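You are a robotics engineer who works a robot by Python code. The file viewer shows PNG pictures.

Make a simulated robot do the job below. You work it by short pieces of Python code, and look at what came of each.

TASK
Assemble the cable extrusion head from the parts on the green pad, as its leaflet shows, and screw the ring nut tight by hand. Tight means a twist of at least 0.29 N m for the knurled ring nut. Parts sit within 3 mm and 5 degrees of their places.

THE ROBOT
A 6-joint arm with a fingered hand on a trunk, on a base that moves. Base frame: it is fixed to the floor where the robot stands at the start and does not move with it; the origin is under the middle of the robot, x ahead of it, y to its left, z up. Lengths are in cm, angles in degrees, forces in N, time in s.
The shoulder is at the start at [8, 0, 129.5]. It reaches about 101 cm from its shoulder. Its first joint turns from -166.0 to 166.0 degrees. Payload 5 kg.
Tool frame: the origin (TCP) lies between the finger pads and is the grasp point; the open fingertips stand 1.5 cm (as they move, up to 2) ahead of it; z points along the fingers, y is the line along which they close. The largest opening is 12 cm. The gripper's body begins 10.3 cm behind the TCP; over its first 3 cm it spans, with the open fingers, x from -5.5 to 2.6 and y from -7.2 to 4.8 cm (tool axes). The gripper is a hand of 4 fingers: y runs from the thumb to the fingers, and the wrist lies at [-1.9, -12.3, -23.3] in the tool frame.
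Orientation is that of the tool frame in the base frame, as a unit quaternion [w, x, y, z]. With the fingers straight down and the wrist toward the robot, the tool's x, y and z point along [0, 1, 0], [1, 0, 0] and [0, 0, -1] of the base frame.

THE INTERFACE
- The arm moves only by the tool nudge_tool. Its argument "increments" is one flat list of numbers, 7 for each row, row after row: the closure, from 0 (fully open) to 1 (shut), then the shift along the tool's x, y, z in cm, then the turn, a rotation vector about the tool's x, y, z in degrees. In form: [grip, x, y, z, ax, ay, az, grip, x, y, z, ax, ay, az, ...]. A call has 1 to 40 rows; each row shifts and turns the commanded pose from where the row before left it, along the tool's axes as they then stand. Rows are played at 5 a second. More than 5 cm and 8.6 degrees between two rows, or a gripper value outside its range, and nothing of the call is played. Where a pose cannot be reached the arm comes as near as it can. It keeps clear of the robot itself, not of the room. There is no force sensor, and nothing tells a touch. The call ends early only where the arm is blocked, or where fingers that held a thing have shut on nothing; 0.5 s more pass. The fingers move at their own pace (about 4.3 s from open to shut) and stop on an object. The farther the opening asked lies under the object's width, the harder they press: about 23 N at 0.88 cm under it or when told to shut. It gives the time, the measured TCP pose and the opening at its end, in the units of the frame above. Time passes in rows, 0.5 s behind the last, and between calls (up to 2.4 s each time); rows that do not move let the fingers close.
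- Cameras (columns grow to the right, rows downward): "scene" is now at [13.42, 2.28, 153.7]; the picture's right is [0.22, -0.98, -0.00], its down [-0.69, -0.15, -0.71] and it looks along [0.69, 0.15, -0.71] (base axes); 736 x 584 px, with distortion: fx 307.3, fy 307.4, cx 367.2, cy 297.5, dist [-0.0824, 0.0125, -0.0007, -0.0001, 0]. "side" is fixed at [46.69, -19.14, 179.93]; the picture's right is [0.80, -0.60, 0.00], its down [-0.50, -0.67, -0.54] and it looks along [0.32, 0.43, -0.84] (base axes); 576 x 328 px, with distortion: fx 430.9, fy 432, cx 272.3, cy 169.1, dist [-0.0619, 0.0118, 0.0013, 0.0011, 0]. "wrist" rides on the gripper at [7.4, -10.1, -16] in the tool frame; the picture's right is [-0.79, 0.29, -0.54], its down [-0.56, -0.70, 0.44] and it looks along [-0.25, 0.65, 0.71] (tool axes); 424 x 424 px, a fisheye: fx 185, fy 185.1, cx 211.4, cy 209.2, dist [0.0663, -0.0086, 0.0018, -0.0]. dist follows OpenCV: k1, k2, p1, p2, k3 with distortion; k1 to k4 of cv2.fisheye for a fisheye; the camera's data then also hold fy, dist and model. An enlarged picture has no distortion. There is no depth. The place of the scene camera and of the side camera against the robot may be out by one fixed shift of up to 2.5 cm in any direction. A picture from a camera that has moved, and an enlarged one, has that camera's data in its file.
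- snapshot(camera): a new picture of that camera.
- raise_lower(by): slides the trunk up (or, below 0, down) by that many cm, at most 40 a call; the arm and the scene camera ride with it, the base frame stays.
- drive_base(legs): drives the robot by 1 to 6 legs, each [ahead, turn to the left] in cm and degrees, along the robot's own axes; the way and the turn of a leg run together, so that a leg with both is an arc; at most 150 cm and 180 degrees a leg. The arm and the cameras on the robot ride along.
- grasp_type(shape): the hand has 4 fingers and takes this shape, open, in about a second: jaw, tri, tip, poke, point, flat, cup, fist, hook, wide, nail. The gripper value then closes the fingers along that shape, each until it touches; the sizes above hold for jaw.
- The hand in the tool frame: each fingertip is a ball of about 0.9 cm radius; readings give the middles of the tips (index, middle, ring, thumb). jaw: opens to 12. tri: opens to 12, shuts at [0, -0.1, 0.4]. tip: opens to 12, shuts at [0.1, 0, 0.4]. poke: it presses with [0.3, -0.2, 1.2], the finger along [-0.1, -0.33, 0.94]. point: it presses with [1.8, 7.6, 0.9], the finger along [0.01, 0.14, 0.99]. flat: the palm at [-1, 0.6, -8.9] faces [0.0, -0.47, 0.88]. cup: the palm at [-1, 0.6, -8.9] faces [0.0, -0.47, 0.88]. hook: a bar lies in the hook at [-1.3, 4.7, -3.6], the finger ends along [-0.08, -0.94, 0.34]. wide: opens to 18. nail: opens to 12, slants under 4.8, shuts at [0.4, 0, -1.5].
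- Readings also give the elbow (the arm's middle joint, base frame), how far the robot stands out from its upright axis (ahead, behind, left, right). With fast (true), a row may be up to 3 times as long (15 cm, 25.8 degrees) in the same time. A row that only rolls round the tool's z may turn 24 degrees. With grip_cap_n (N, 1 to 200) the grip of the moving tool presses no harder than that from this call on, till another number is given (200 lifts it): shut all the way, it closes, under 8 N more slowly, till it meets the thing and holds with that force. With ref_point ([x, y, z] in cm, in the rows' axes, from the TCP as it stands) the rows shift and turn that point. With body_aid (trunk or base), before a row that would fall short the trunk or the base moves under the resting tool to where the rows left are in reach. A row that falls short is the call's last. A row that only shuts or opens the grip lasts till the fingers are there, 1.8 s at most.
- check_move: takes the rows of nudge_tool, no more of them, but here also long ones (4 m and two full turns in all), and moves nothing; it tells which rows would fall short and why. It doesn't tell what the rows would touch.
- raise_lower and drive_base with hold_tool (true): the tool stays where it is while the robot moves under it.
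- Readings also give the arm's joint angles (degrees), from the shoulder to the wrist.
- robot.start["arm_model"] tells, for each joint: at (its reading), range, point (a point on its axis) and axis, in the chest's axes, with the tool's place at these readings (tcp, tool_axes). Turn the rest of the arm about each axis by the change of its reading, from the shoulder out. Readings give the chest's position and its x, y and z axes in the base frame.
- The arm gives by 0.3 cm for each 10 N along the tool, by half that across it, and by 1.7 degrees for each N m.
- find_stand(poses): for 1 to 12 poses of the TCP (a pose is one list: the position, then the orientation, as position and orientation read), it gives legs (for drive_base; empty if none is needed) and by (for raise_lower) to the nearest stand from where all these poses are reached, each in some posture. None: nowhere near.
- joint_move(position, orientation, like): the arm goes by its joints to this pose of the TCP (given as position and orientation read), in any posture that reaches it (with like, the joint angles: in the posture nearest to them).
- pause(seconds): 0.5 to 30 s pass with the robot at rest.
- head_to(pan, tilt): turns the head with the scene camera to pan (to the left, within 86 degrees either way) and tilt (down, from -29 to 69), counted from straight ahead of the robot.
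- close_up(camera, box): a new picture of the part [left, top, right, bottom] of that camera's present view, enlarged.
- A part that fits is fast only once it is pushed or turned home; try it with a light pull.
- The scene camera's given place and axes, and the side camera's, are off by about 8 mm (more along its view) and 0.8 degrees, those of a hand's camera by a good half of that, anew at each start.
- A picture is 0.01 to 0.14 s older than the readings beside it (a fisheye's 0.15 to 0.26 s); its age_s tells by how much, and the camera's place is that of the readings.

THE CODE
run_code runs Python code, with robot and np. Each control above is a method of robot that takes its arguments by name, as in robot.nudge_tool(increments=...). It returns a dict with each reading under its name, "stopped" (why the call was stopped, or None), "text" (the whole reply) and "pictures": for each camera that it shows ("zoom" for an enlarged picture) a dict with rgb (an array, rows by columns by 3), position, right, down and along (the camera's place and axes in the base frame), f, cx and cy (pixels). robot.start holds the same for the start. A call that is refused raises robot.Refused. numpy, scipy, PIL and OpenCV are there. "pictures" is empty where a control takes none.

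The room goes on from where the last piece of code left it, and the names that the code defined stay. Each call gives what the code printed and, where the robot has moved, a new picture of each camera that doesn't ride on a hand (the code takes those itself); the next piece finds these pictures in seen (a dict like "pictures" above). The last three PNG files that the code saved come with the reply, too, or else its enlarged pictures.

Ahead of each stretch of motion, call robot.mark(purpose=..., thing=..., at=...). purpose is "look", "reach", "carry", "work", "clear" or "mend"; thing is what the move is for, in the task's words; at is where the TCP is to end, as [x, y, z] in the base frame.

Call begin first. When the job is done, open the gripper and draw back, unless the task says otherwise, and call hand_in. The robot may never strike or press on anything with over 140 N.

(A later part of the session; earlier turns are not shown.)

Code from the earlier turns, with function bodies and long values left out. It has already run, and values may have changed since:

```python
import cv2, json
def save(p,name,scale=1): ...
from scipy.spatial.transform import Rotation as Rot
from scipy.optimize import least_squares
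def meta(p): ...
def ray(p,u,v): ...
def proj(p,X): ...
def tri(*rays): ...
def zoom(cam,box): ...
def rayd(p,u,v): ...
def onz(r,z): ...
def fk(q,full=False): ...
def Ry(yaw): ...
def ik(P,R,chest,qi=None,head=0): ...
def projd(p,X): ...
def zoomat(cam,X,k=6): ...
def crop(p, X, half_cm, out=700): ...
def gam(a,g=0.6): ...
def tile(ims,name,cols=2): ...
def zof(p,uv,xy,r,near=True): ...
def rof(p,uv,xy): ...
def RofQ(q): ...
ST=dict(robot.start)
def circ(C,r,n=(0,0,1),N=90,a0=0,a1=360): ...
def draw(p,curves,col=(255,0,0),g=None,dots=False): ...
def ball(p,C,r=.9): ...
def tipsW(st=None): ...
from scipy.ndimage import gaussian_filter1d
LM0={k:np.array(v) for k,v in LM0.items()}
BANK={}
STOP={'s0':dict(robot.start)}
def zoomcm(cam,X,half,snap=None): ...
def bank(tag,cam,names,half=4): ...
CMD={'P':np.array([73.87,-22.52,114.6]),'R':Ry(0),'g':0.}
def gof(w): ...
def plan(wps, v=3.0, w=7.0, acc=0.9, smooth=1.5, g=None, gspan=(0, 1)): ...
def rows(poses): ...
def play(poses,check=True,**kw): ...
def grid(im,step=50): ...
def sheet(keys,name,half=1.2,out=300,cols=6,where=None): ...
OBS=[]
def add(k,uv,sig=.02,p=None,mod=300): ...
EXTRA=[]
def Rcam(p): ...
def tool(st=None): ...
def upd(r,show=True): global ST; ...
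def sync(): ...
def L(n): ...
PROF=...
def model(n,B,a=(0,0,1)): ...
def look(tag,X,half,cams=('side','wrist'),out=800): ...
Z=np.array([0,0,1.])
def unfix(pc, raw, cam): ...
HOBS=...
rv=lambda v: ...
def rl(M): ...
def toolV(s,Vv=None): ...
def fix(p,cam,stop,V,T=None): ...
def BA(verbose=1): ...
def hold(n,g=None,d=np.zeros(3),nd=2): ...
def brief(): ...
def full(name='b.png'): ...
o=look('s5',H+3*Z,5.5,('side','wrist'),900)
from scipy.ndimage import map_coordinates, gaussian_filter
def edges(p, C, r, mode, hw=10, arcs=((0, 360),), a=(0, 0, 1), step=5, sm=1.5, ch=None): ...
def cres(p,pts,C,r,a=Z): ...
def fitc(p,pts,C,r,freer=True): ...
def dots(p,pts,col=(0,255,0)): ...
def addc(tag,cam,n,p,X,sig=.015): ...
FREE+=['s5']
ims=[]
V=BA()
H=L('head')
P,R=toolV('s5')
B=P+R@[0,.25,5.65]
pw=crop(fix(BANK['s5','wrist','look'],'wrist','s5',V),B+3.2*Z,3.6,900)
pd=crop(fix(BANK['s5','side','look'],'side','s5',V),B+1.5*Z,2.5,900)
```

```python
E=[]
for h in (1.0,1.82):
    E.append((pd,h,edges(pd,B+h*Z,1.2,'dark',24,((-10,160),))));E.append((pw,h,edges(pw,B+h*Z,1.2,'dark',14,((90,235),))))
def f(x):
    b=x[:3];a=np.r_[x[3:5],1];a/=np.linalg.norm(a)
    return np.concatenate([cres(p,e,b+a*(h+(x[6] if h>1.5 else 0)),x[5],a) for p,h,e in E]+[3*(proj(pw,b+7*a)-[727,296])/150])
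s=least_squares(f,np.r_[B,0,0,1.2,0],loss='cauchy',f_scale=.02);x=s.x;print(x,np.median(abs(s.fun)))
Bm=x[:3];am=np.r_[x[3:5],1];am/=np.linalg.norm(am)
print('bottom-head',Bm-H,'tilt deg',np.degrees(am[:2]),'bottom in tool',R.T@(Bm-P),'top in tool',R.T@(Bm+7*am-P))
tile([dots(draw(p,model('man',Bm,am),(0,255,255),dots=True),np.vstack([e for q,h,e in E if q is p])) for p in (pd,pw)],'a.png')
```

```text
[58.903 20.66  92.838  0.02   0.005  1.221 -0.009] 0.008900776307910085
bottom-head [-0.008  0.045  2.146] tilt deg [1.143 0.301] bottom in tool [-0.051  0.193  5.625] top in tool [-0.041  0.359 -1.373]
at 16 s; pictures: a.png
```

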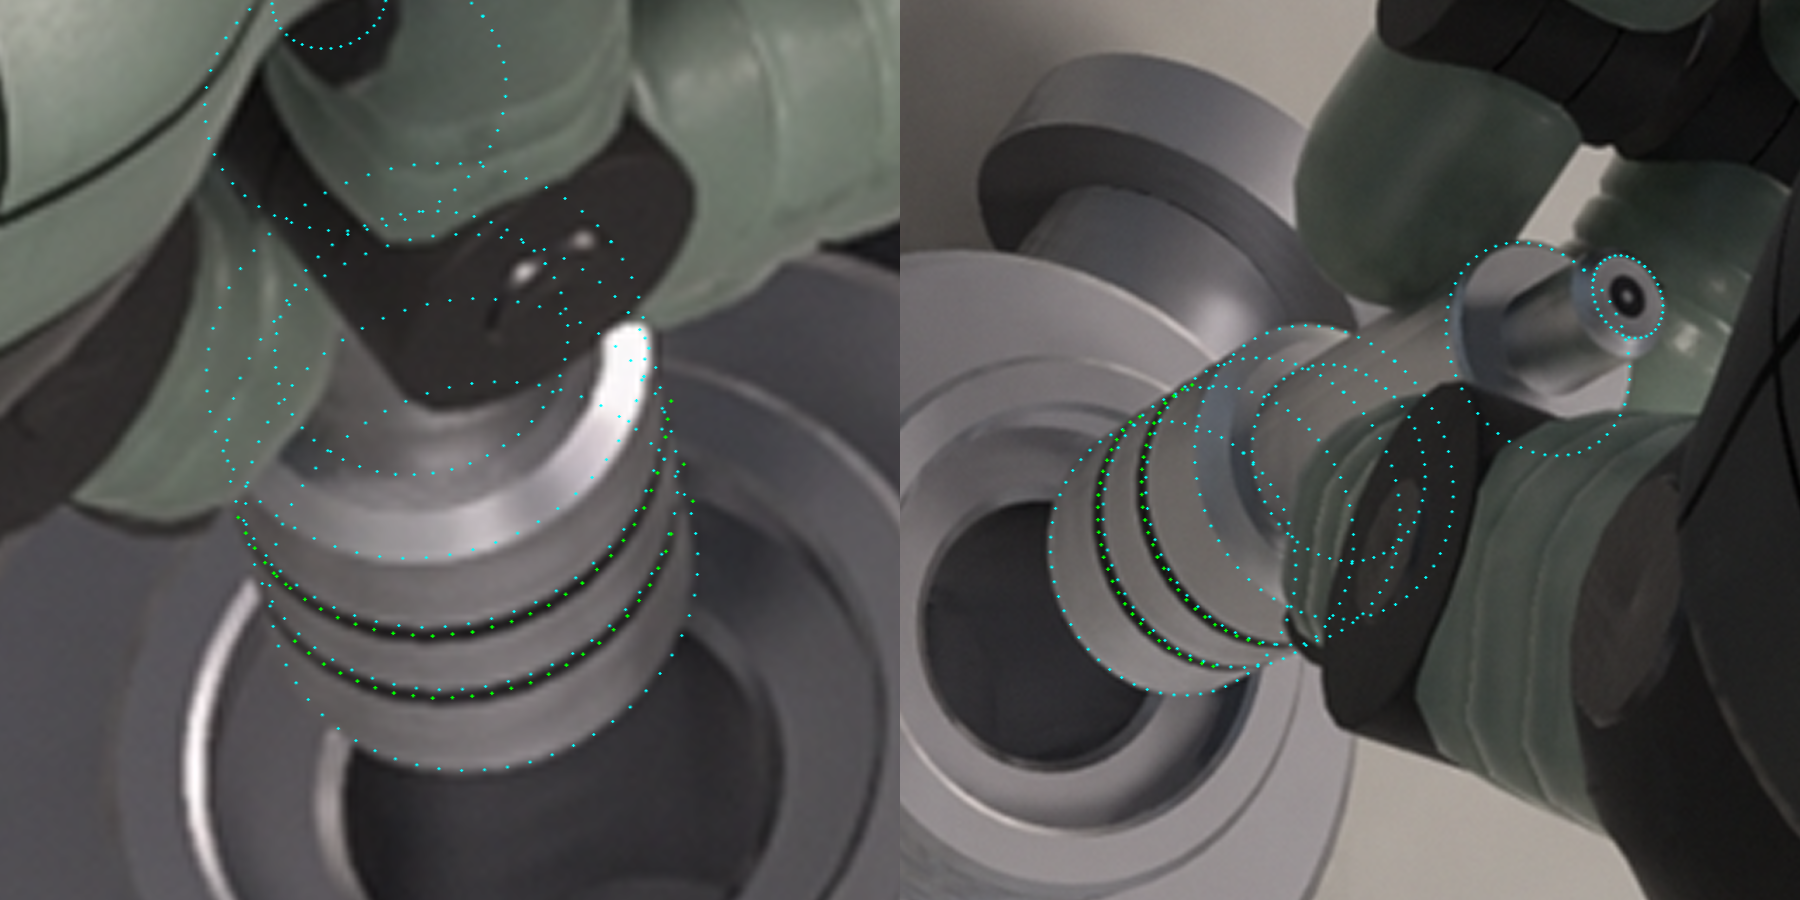

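```python
def aligned(Pm,Bm,am,target):
    # commanded pose that stands the held part upright with its foot at target; Pm is the measured TCP now
    ax=np.cross(am,Z);Q=Rot.from_rotvec(ax).as_matrix()
    return CMD['P']+(target+Q@(Pm-Bm)-Pm),Q@CMD['R']
BT=R.T@(Bm-P);AT=R.T@am
P1,R1=aligned(P,Bm,am,H+.5*Z)
play(plan([(P1,R1),(P1-2.2*Z,R1)],v=.6,acc=.35,smooth=.2),check=False)
o=look('s6',H+1*Z,4,('side','wrist'),900);P,R=toolV('s6');P=np.array(ST['position'])
B=P+R@BT;print(B-H)
tile([draw(draw(p,model('head',H),g=.8,dots=True),model('man',np.r_[H[:2],B[2]]),(0,255,255),dots=True) for p in o.values()],'a.png')
```

```text
t 18.4 stopped None P [58.55 20.47 94.63] cam [58.432 20.514 94.66 ] P-cmd [ 0.004 -0.068  0.082] rot err [-0.17  0.05  0.02] z axis [ 0.023  0.004 -1.   ] w 1.01 
  tips [[1.09, 1.31, 0.36], [-1.22, 1.33, 0.44], [-3.31, -0.48, -7.75], [0.05, -1.21, 0.25]] q [-26.9, 8.8, 0.0, 128.3, -10.4, -99.8, 11.3] chest [5.91, 0.0, 135.01]
[-0.036 -0.138 -1.681]
at 18 s; pictures: scene, side, a.png
```

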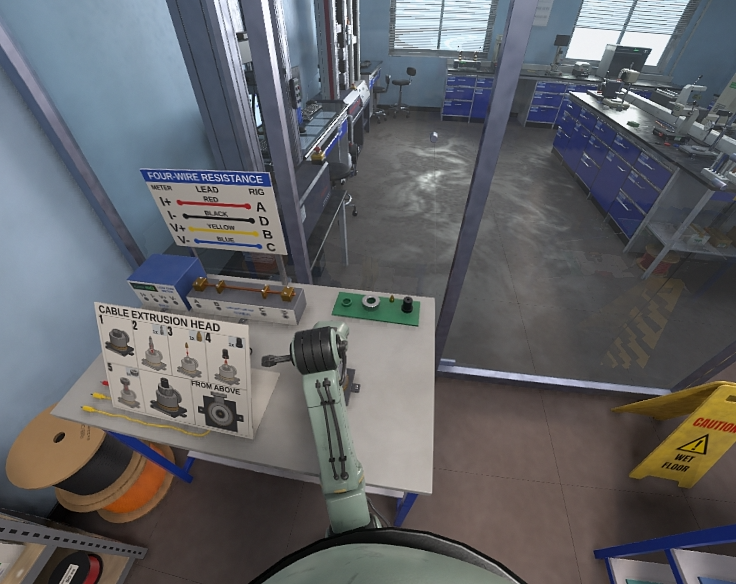

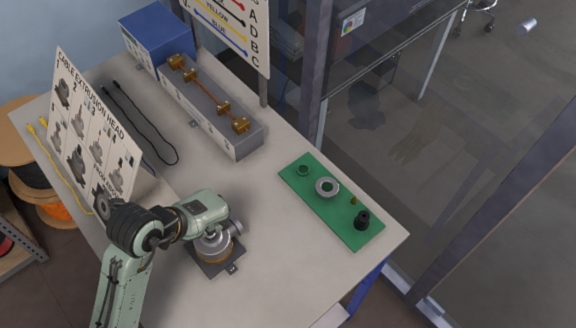

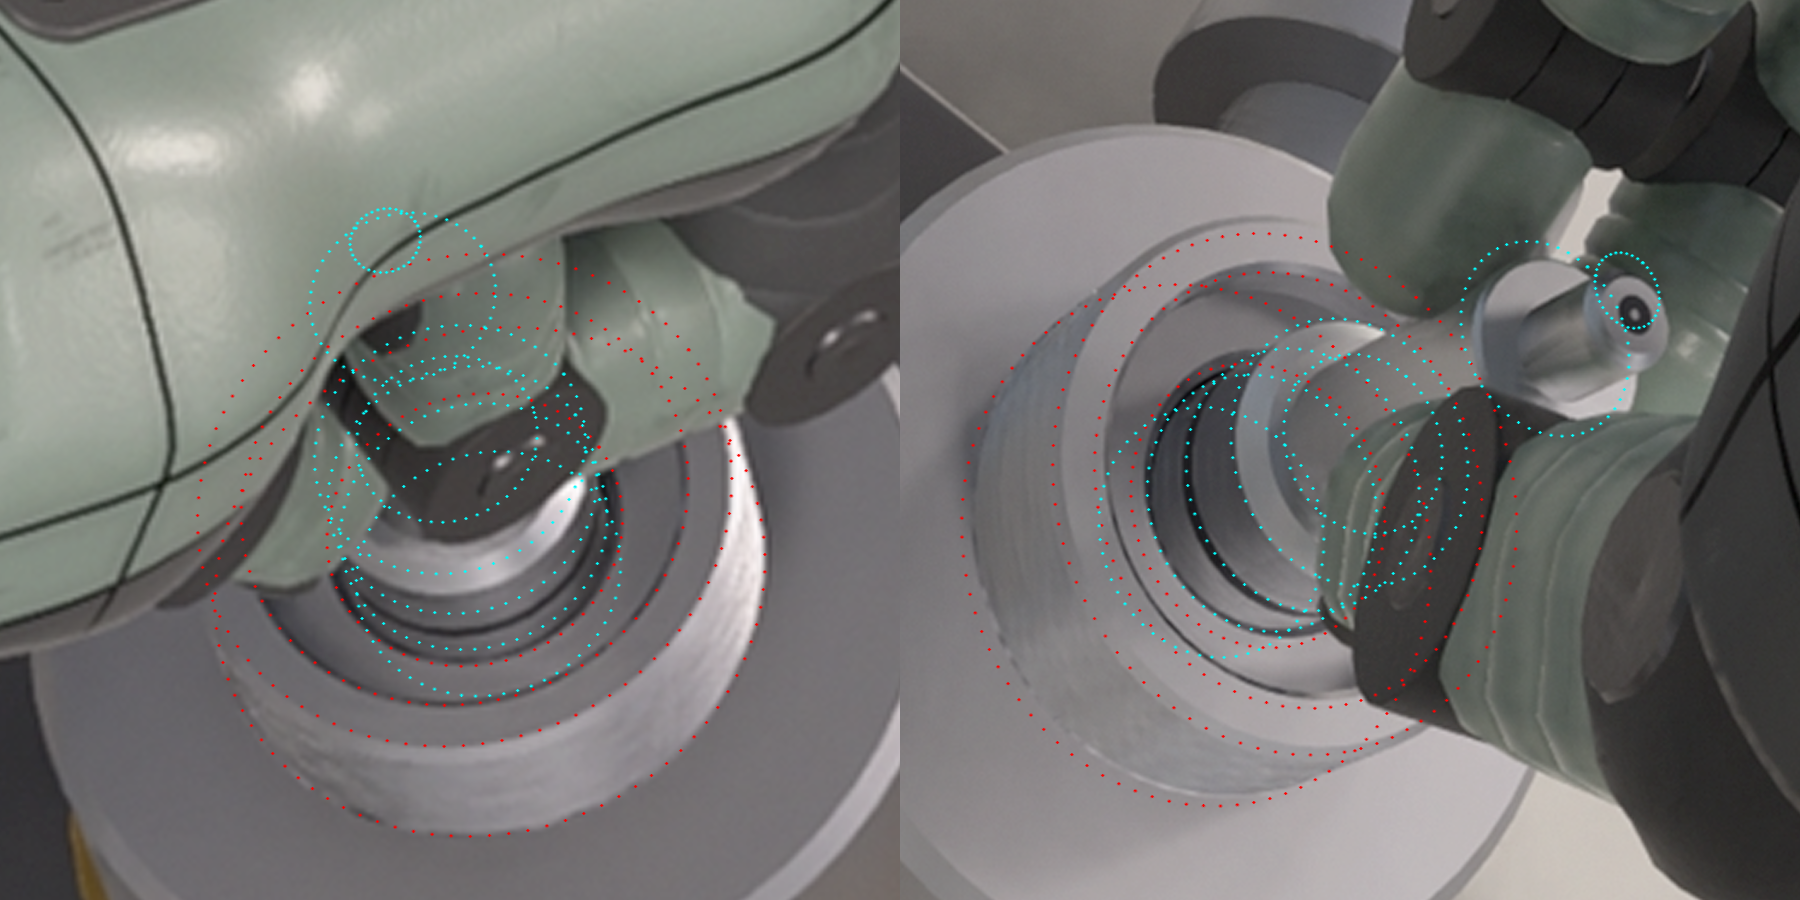

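```python
p=o['wrist']
def rimfit(p,guess=(0,0),arcs=((100,275),),hw=9):
    C=onz(ray(p,*(proj(p,H)+np.array(guess))),H[2])
    e1=edges(p,C,2.39,'any',hw,arcs);e2=edges(p,C,2.0,'any',hw,arcs)
    s=least_squares(lambda x:np.r_[cres(p,e1,np.r_[x,H[2]],2.39),cres(p,e2,np.r_[x,H[2]],2.0)],C[:2],loss='cauchy',f_scale=.02)
    return np.r_[s.x,H[2]],np.vstack([e1,e2]),np.median(abs(s.fun))
Hs,e,m=rimfit(p,(9,-13));print('seen head - head',Hs-H,m)
Pv,Rv=toolV('s6');Ptrue=Pv-(Hs-H);print('TCP',Ptrue,'cmd',CMD['P'],Ptrue-CMD['P'])
top=onz(ray(p,734,314),Pv[2]+1.375);print('top in tool',Rv.T@(top-Pv),'top - axis',top-Hs)
```

```text
seen head - head [ 0.137 -0.003  0.   ] 0.008751602780797896
TCP [58.354 20.495 94.645] cmd [58.546 20.538 94.548] [-0.192 -0.043  0.097]
top in tool [-0.07   0.309 -1.368] top - axis [-0.272 -0.139  5.328]
at 18 s; pictures: none, as the robot has not moved
```

```python
P=CMD['P'];R1=CMD['R']
play(plan([(P+[.23,.12,-.5],R1),(P+[.23,.12,-2.35],R1)],v=.5,acc=.3,smooth=.15),check=False)
o=look('s7',H+1*Z,4,('side','wrist'),900);P,R=toolV('s7')
B=P+R@BT;print(B-H)
tile([draw(draw(p,model('head',H),g=.8,dots=True),model('man',np.r_[H[:2],B[2]])[-2:],(0,255,255),dots=True) for p in o.values()],'a.png')
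```

```text
t 19.9 stopped None P [58.58 20.62 92.21] cam [58.716 20.846 92.193] P-cmd [-0.196 -0.038  0.012] rot err [-0.16  0.17  0.01] z axis [ 0.02   0.004 -1.   ] w 1.01 
  tips [[1.1, 1.21, 0.36], [-1.22, 1.33, 0.44], [-3.31, -0.48, -7.75], [0.05, -1.21, 0.25]] q [-27.1, 7.0, 0.0, 125.8, -10.4, -95.7, 12.2] chest [5.83, 0.06, 134.97]
[ 0.05   0.126 -4.11 ]
at 20 s; pictures: scene, side, a.png
```

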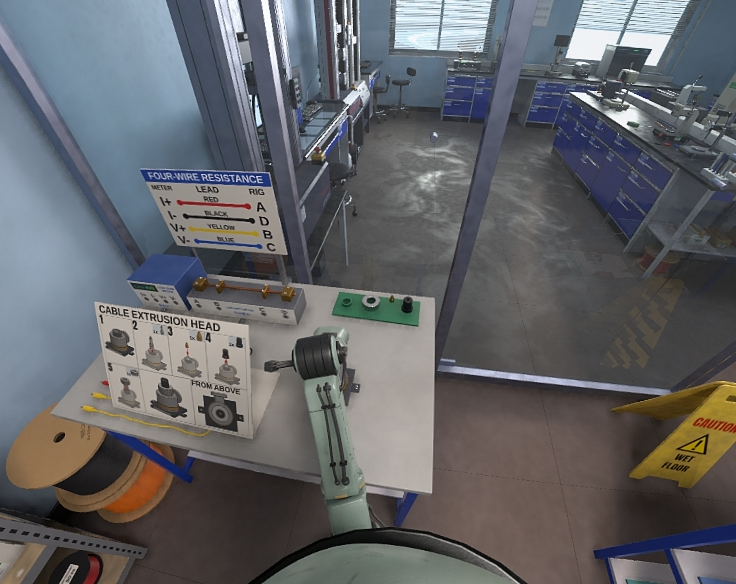

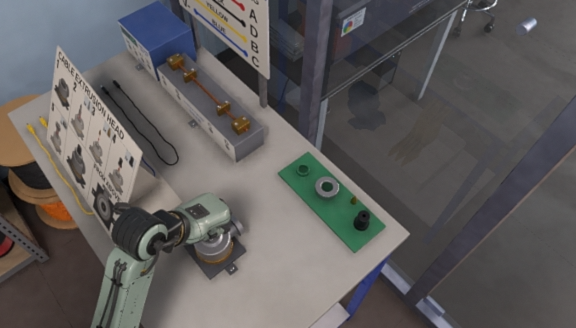

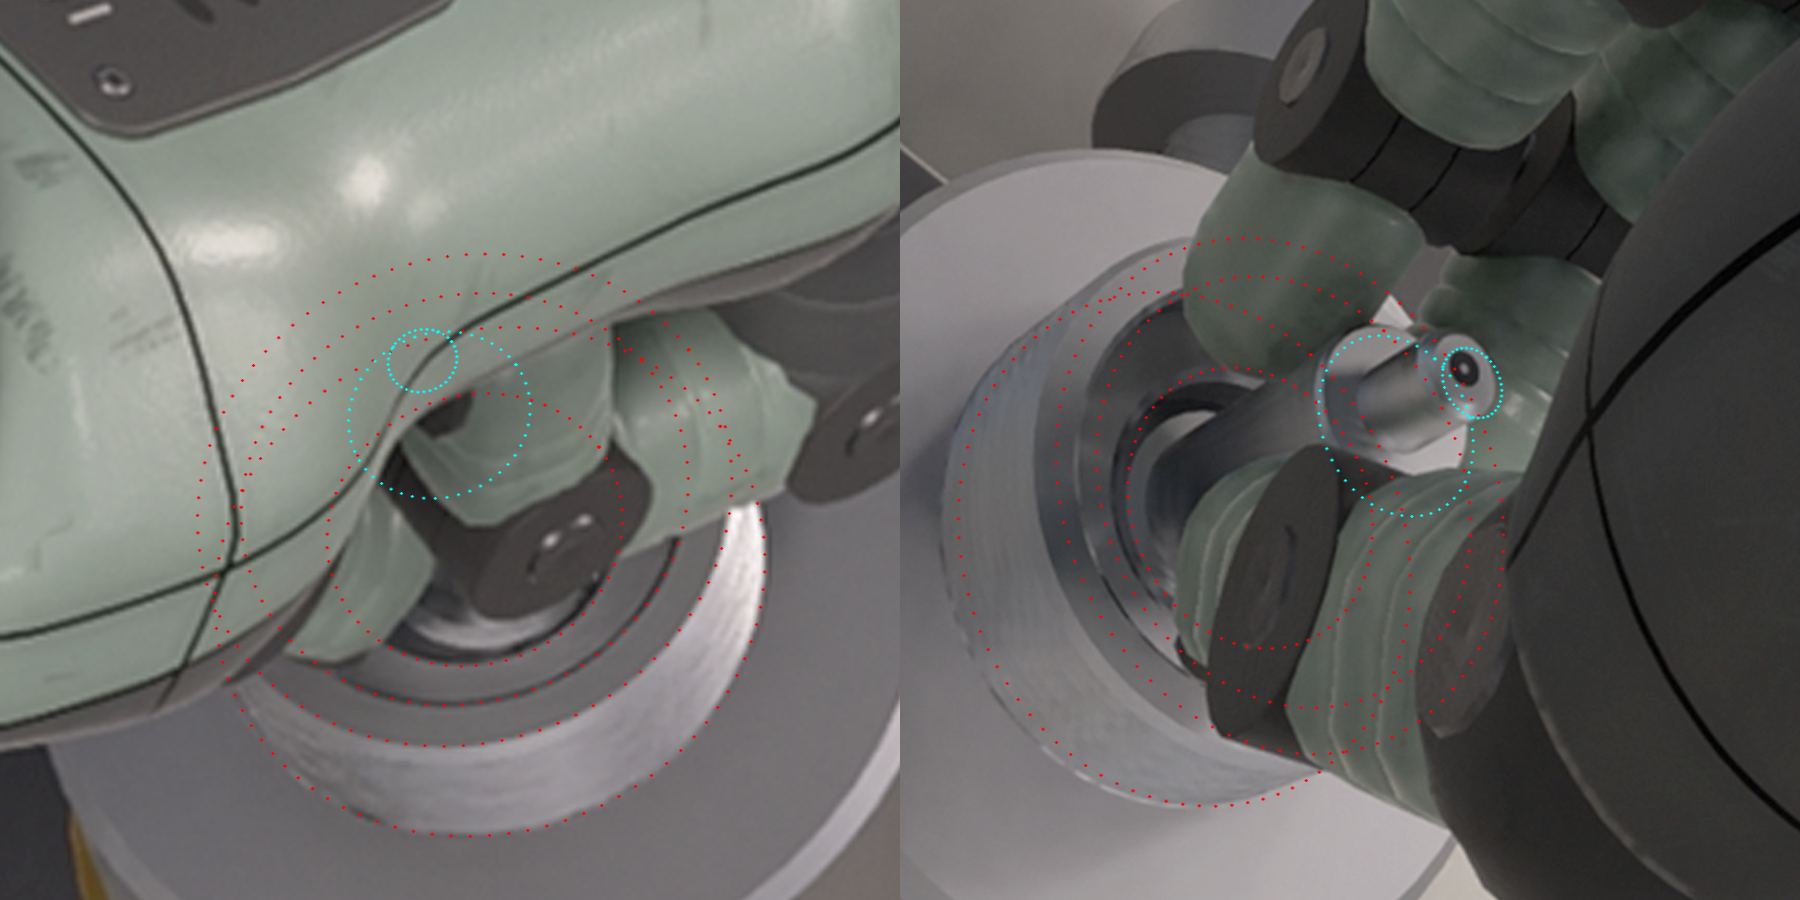

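```python
robot.mark(purpose='clear',thing='mandrel in the head bore',at=[58.6,20.6,92.1])
P=CMD['P'];R1=CMD['R']
play([(P-.1*Z,R1,gof(.9)),(P-.1*Z,R1,gof(1.5)),(P-.1*Z,R1,gof(2.2)),(P-.1*Z,R1,gof(2.6))],check=False)
o=look('s8',H+1*Z,4,('side','wrist'),900);P,R=toolV('s8')
tile([draw(draw(p,model('head',H),g=.8,dots=True),model('man',H-4.9*Z)[-2:],(0,255,255),dots=True) for p in o.values()],'a.png')
```

```text
t 21.8 stopped None P [58.86 20.62 92.3 ] cam [58.798 20.853 92.164] P-cmd [ 0.084 -0.038  0.202] rot err [-0.13  0.06  0.02] z axis [ 0.022  0.005 -1.   ] w 2.67 
  tips [[1.14, 2.06, 0.48], [-1.08, 2.12, 0.52], [-3.23, -0.8, -6.66], [0.03, -2.62, 0.36]] q [-27.1, 7.0, 0.0, 125.7, -10.4, -95.5, 12.2] chest [5.85, 0.04, 134.97]
at 22 s; pictures: scene, side, a.png
```

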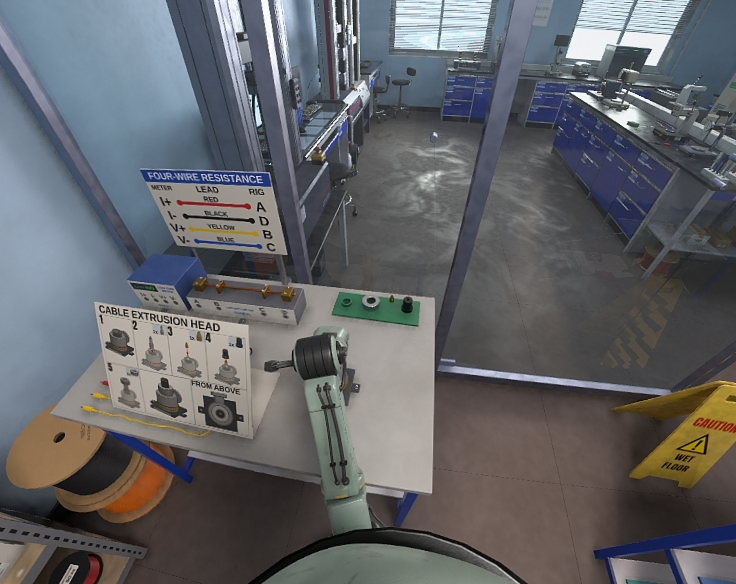

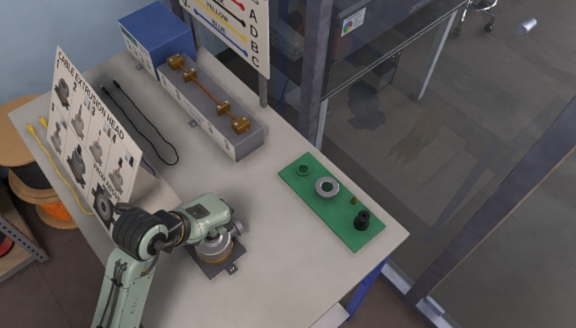

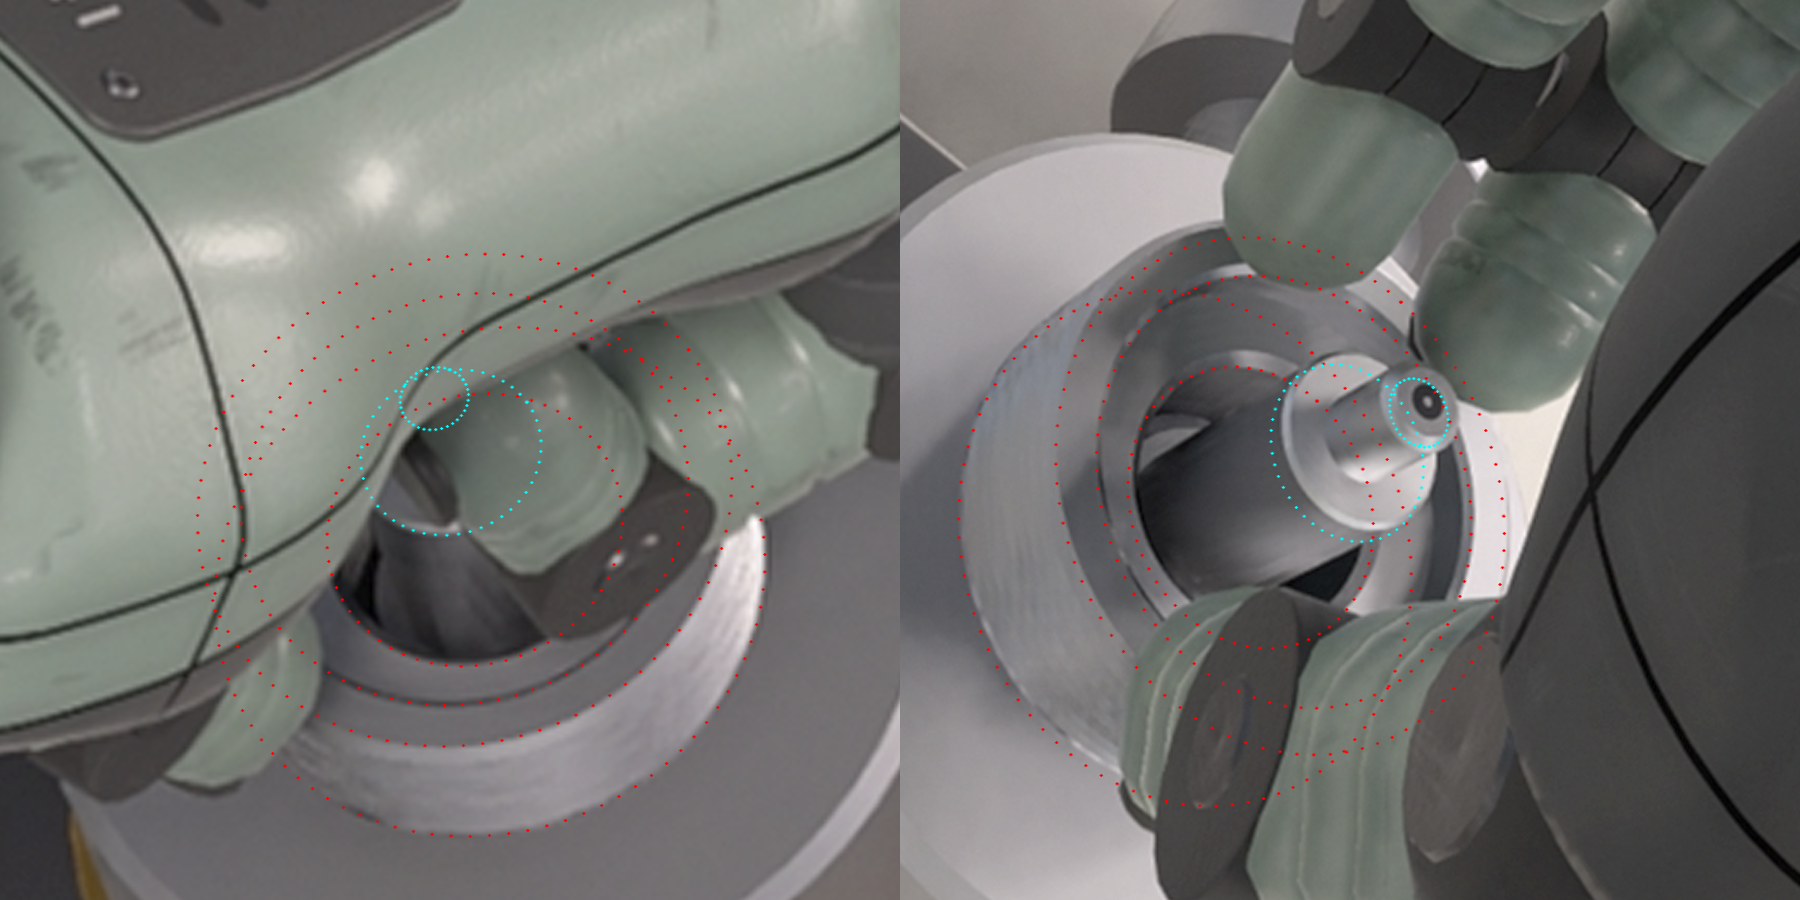

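```python
p=o['wrist'];Hs,e,m=rimfit(p,(3,-12),((140,265),(330,380)));print('seen head - head',Hs-H,m)
X,err=tri(ray(p,528,402),(Hs,Z));print('top over rim',X[2]-H[2],err)
Pv,Rv=toolV('s8');print('TCP-cmd',Pv-(Hs-H)-CMD['P'])
q=crop(fix(BANK['s1','side','head'],'side','s1',V),H-1.5*Z,1.8,800)
im=q['rgb'].astype(float);q['rgb']=np.clip((im-50)*3,0,255).astype(np.uint8)
tile([draw(draw(q,[circ(H-4.8*Z,1.24,N=60),circ(H-.8*Z,1.24,N=40)],dots=True),[circ(H-5.1*Z,1.24,N=60)],(0,255,255),dots=True),dots(p,e)],'a.png')
```

```text
seen head - head [0.116 0.052 0.   ] 0.024120158957180893
top over rim 2.174722198291036 [0.03, 0.03]
TCP-cmd [-0.064  0.027  0.134]
at 22 s; pictures: a.png
```

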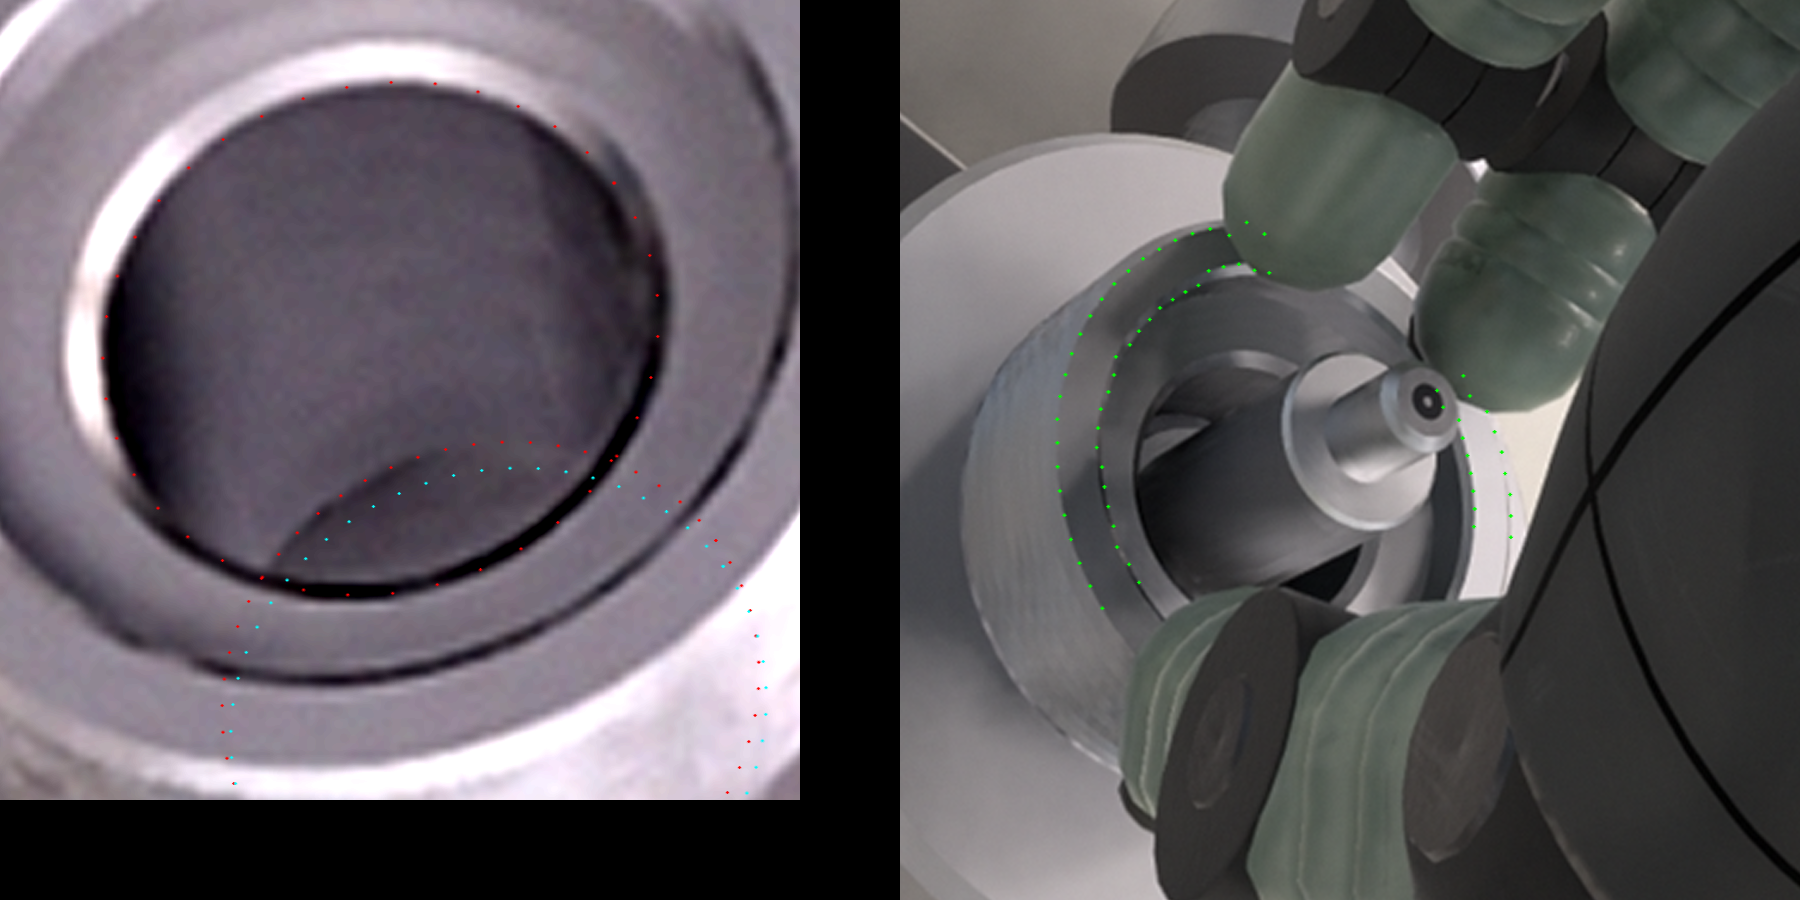

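```python
RY=Ry(10)
G=L('tip')-RY@[-.03,.25,0]-np.array([-.03,-.08,0]);G[2]=85.0
robot.mark(purpose='reach',thing='brass tip on the green pad',at=[round(G[0],1),round(G[1],1),84.3])
P=CMD['P']
play(plan([(P+4*Z,CMD['R']),(P+[7,-2,4.6],RY),(G+[-4,1.2,7.5],RY),(G+4.5*Z,RY),(G,RY)],v=3.2,acc=.55,smooth=1.1,g=gof(3.0)))
T=L('tip')
o=look('s9',T-1.5*Z,3.5,('side','wrist'),900);P,R=toolV('s9');F=P+np.array(ST['fingertips'])@R.T
tile([draw(draw(p,[ball(p,f) for f in F[[0,1,3]]],g=.7,dots=True),model('tip',T-2.9*Z),(0,255,255),dots=True) for p in o.values()],'a.png')
bank('s9','wrist',['nut','tip','die','FL','FR','BR','BL'],3.3)
sheet([k for k in BANK if k[0]=='s9' and k[1]=='wrist' and k[2] in LM0],'b.png',1.5,cols=4)
```

```text
check: every row is in reach
fingertips at the last pose, as now bent (base frame): [[95.4, 11.1, 84.5], [95.8, 9.0, 84.5], [93.3, 6.3, 91.7], [91.0, 9.2, 84.6]]
t 26.1 stopped None P [93.56  9.73 84.94] cam [93.678  9.832 85.006] P-cmd [ 0.018 -0.056 -0.06 ] rot err [ 0.01 -0.04 -0.06] z axis [ 0.001  0.    -1.   ] w 2.93 
  tips [[1.18, 2.34, 0.45], [-1.06, 2.39, 0.51], [-3.27, -0.79, -6.6], [-0.02, -2.47, 0.49]] q [-5.0, 50.9, 0.0, 38.9, 3.7, -53.0, -6.2] chest [6.1, 0.02, 135.07]
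at 26 s; pictures: scene, side, a.png, b.png
```

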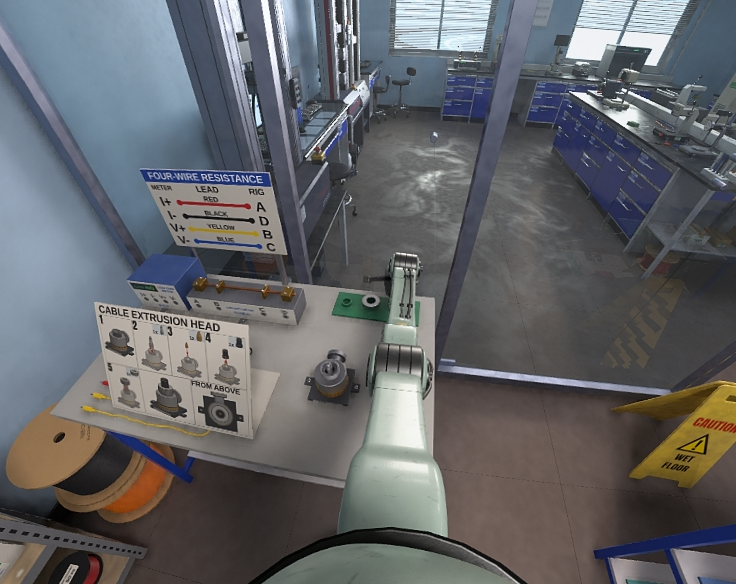

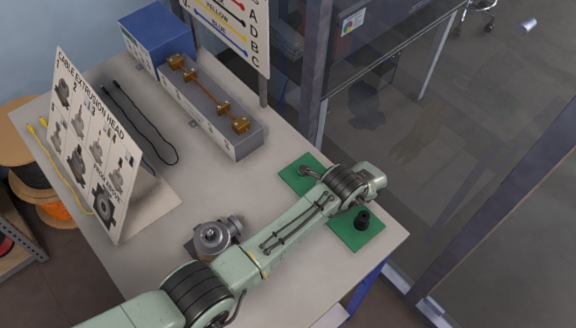

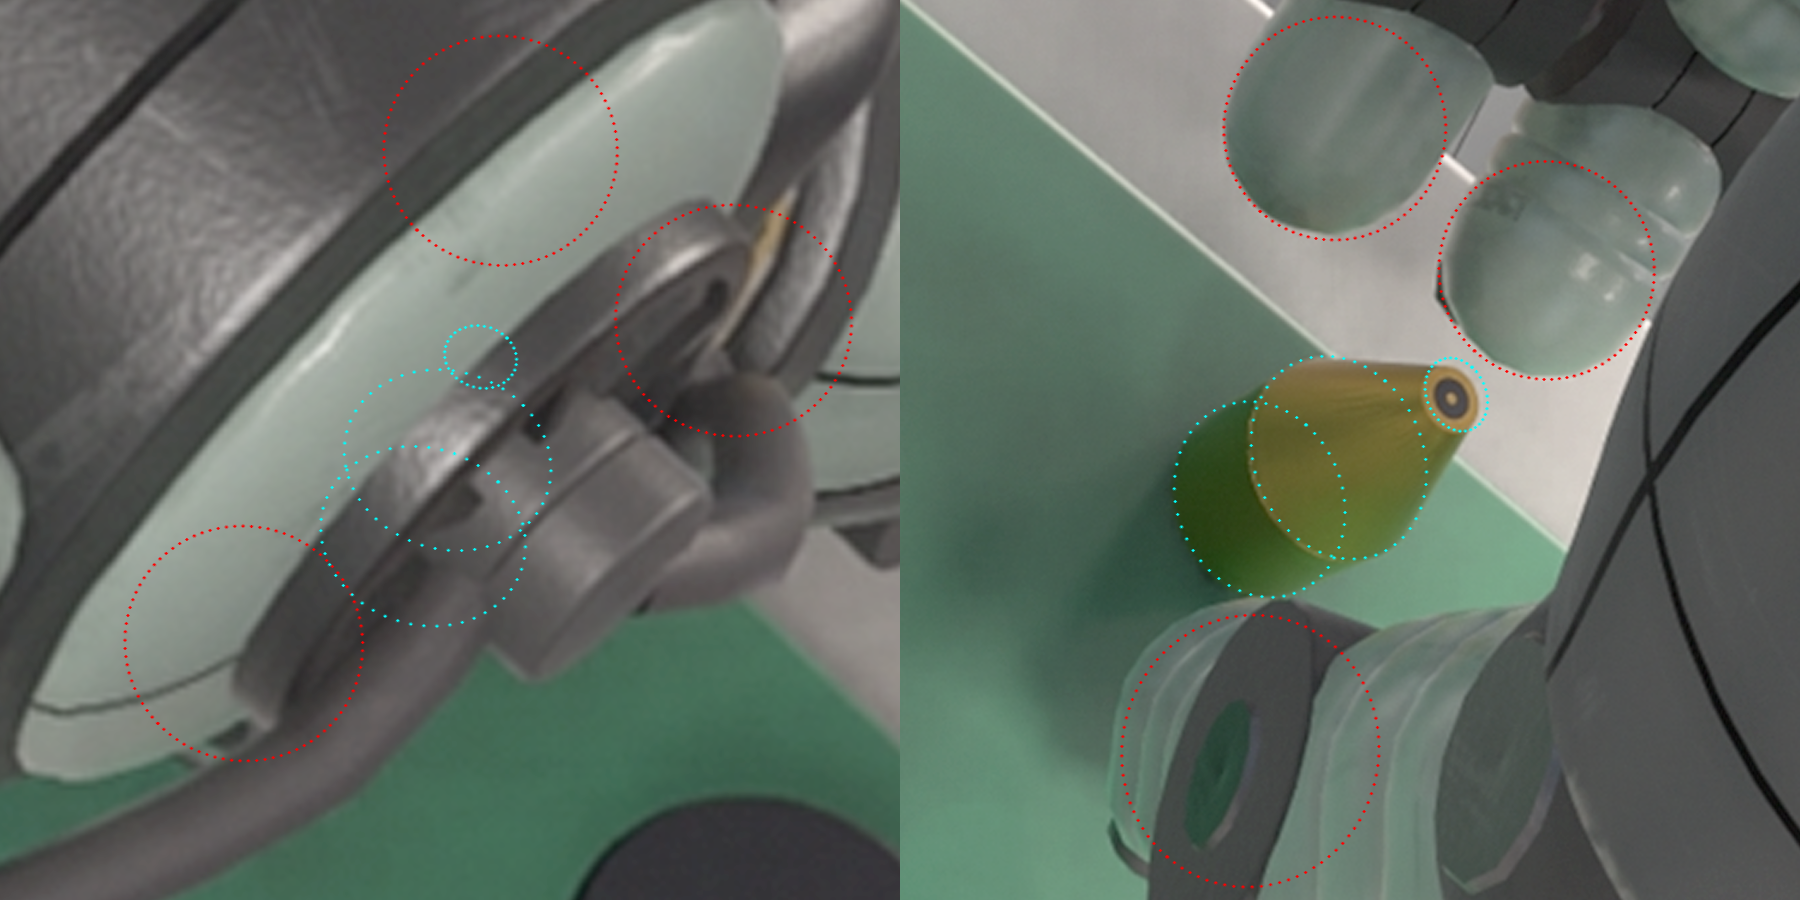

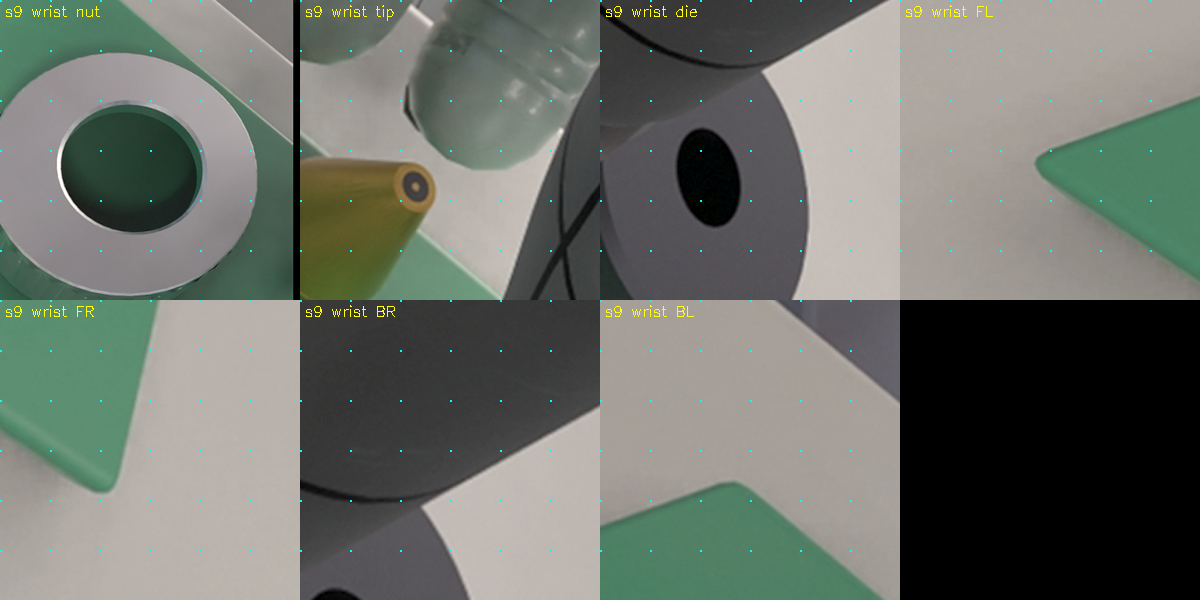

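```python
for n,uv in dict(nut=(133,167),tip=(415.5,187),die=(709,177.5),FL=(1050,162),FR=(106,477),BL=(733,492)).items(): add(('s9','wrist',n),uv,.04 if len(n)==2 or n=='nut' else .012)
u=unfix(o['wrist'],BANK['s9','wrist','look'],'wrist')
HOBS+=[('s9','wrist',0,u,(437,122),.1),('s9','wrist',1,u,(549+100,268),.1),('s9','wrist',3,u,(345,748),.15)]
FREE+=['s9'];V=BA();H=L('head');P,R=toolV('s9');print('tip top in tool',R.T@(L('tip')-P))
oh=look('s9h',H+.8*Z,3,('scene','side'),700)
tile([draw(draw(p,model('head',H)[:2],g=.8,dots=True),model('man',H-4.83*Z)[-2:],(0,255,255),dots=True) for p in oh.values()],'a.png')
```

```text
cost 41.87749789271841 241
c0 [-0.006 -0.039 -0.04 ] [0.058 0.058 0.058]
cr [-0.028  0.049 -0.072] [0.092 0.092 0.092]
('t', 'wrist') [ 0.293 -0.352  0.698] [0.041 0.049 0.093]
('r', 'wrist') [ 0.184 -0.013 -0.232] [0.099 0.08  0.08 ]
('f', 'wrist') [-0.] [0.001]
('L', 'man') [89.352 24.652 89.742] [0.077 0.054 0.087]
('L', 'nut') [90.28  16.355 85.145] [0.08  0.055 0.094]
('L', 'tip') [93.763  9.707 85.617] [0.078 0.052 0.088]
('L', 'die') [91.033  4.075 87.406] [0.077 0.051 0.087]
('L', 'FL') [83.871 28.29  82.585] [0.079 0.06  0.092]
('L', 'FR') [84.971 -0.371 82.593] [0.08  0.054 0.091]
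('L', 'BR') [95.618  0.002 82.585] [0.087 0.057 0.092]
('L', 'BL') [94.546 28.707 82.59 ] [0.086 0.062 0.093]
('L', 'boltR') [59.309 13.944 82.763] [0.076 0.064 0.104]
('L', 'boltL') [58.507 27.327 82.765] [0.077 0.073 0.104]
('L', 'head') [58.902 20.623 90.688] [0.075 0.066 0.104]
s2 P [88.615 24.636 96.362] -read [-0.015  0.076  0.042] -cam [0.084 0.049 0.012] [-0.043  0.011  0.07 ] -cmd [-0.185 -0.064 -0.138] [-0.142  0.209 -0.21 ]
s3 P [89.396 24.546 88.419] -read [-0.004  0.076 -0.051] -cam [-0.003 -0.155 -0.094] [0.01  0.001 0.048] -cmd [ 0.    -0.116 -0.132] [-0.033  0.005 -0.004]
s5 P [58.69  20.679 98.456] -read [ 0.06   0.049 -0.074] -cam [-0.003 -0.227 -0.03 ] [-0.007 -0.077 -0.002] -cmd [0.04  0.066 0.057] [-0.071  0.023 -0.047]
s9 P [93.604  9.796 85.042] -read [0.044 0.066 0.102] -cam [-0.074 -0.036  0.036] [ 0.013  0.058 -0.044] -cmd [0.062 0.01  0.042] [ 0.026  0.019 -0.105]
tip top in tool [-0.114  0.141 -0.575]
at 26 s; pictures: a.png
```

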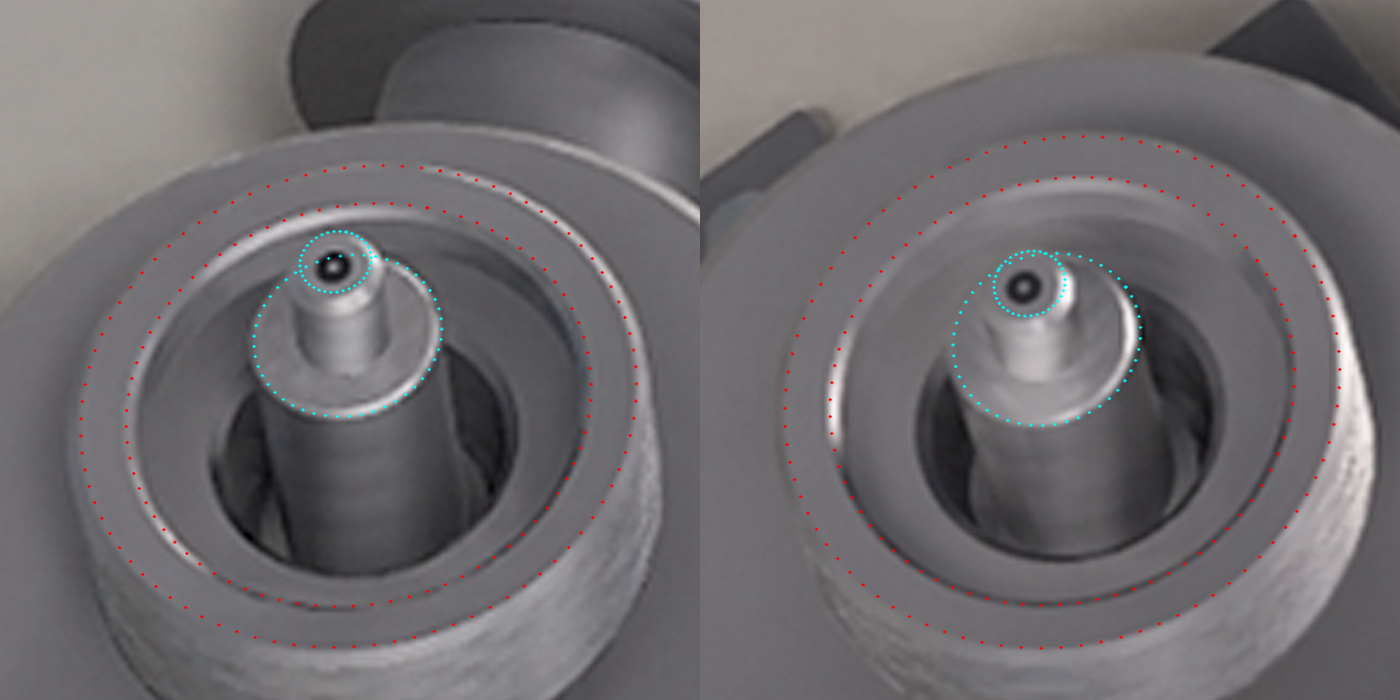

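```python
PIN=tri(ray(oh['scene'],333,267),ray(oh['side'],323,287))[0];print(PIN-H)
P=CMD['P'];R1=CMD['R'];d=R1@[-.08,-.13,.82]
ps=[(P+d*t,R1,gof(w)) for t,w in [(.3,2.7),(.7,2.3),(1,1.9),(1,1.5),(1,1.1),(1,0),(1,0)]]
play(ps,check=False,grip_cap_n=9)
T=L('tip')
o=look('s10',T-1.5*Z,3.5,('wrist',),900);P,R=toolV('s10');F=P+np.array(ST['fingertips'])@R.T
tile([draw(draw(p,[ball(p,f) for f in F[[0,1,3]]],g=.7,dots=True),model('tip',T-2.9*Z),(0,255,255),dots=True) for p in o.values()],'a.png',1)
```

```text
[-0.066 -0.008  2.184]
t 28.3 stopped None P [93.36  9.59 84.22] cam [93.44   9.767 84.311] P-cmd [-0.068 -0.095  0.04 ] rot err [-0.06  0.02 -0.19] z axis [-0.    -0.001 -1.   ] w 1.43 
  tips [[1.1, 1.4, 0.36], [-1.2, 1.63, 0.41], [-3.33, -0.55, -7.76], [0.07, -1.16, 0.19]] q [-4.9, 50.8, 0.0, 37.8, 3.7, -51.7, -6.3] chest [6.08, 0.01, 135.07]
at 28 s; pictures: scene, side, a.png
```

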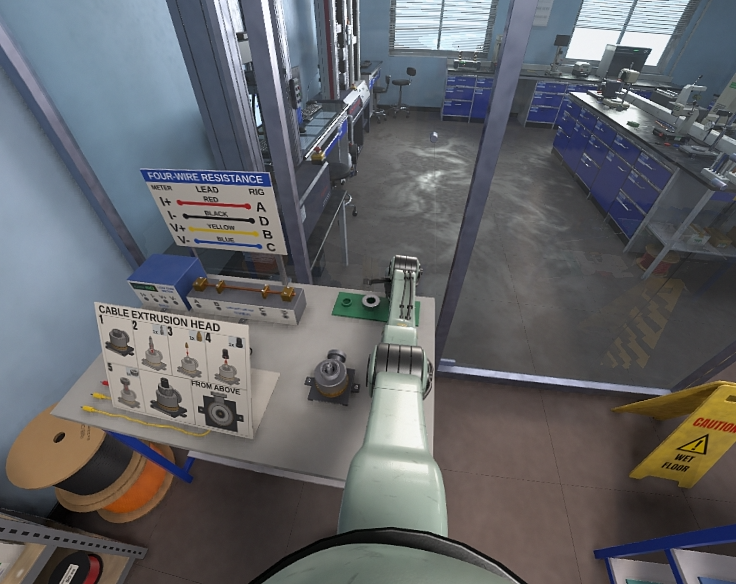

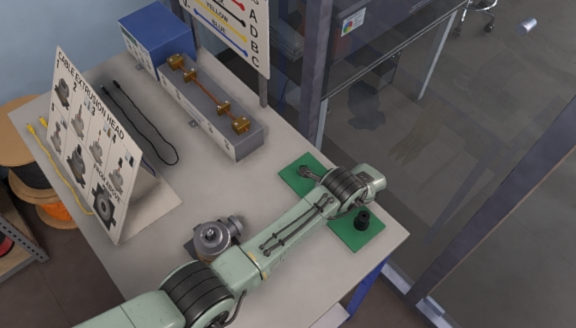

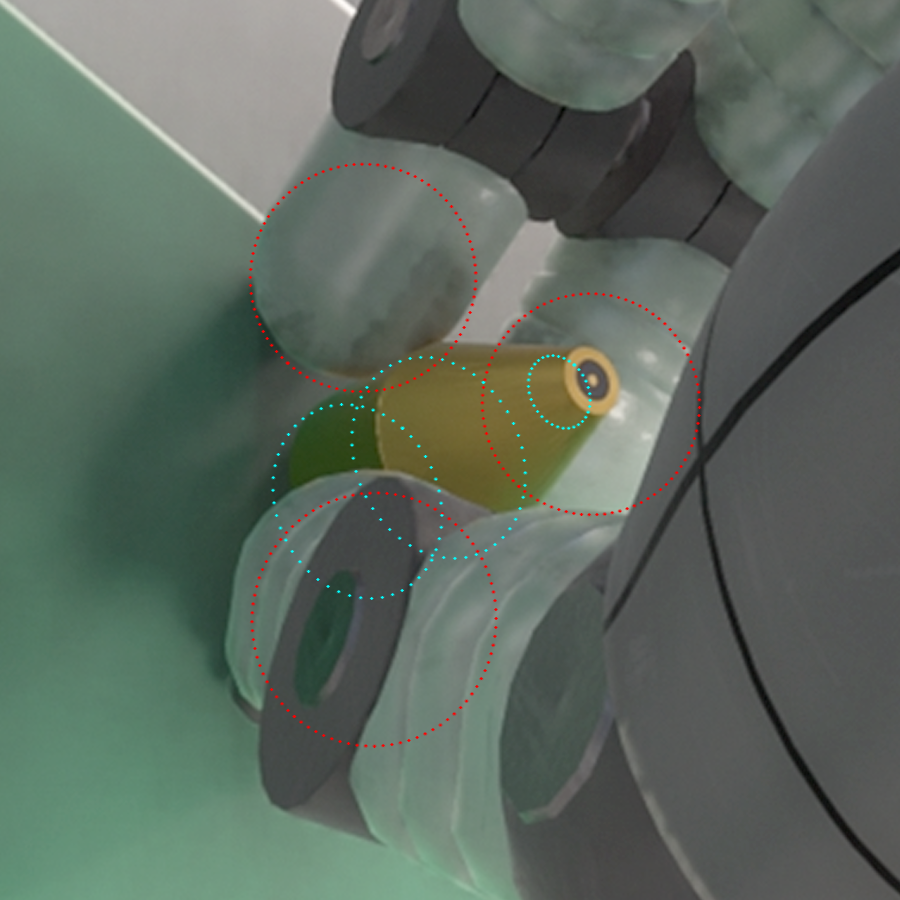

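```python
def handview(tag,Xt=(0,.3,0),half=2.5,out=900):
    # hand camera picture with its data in the tool frame
    STOP[tag]=dict(ST);P,R=tool();z=zoomcm('wrist',P+R@np.array(Xt)+[-.5,0,.3],half+.3);BANK[tag,'wrist','hv']=z
    return crop(fix(z,'wrist',tag,V,(np.zeros(3),np.eye(3))),np.array(Xt,float),half,out)
hv=handview('s10')
h5=crop(fix(BANK['s5','wrist','look'],'wrist','s5',V,(np.zeros(3),np.eye(3))),np.array([0,.3,0]),2.5,900)
h10=crop(fix(BANK['s10','wrist','look'],'wrist','s5',V,(np.zeros(3),np.eye(3))),np.array([0,.3,0]),2.5,900)
tile([grid(gam(hv['rgb'],.7)),grid(gam(h10['rgb'],.7))],'a.png')
tile([grid(gam(h5['rgb'],.7))],'b.png',1)
```

```text
at 28 s; pictures: a.png, b.png
```

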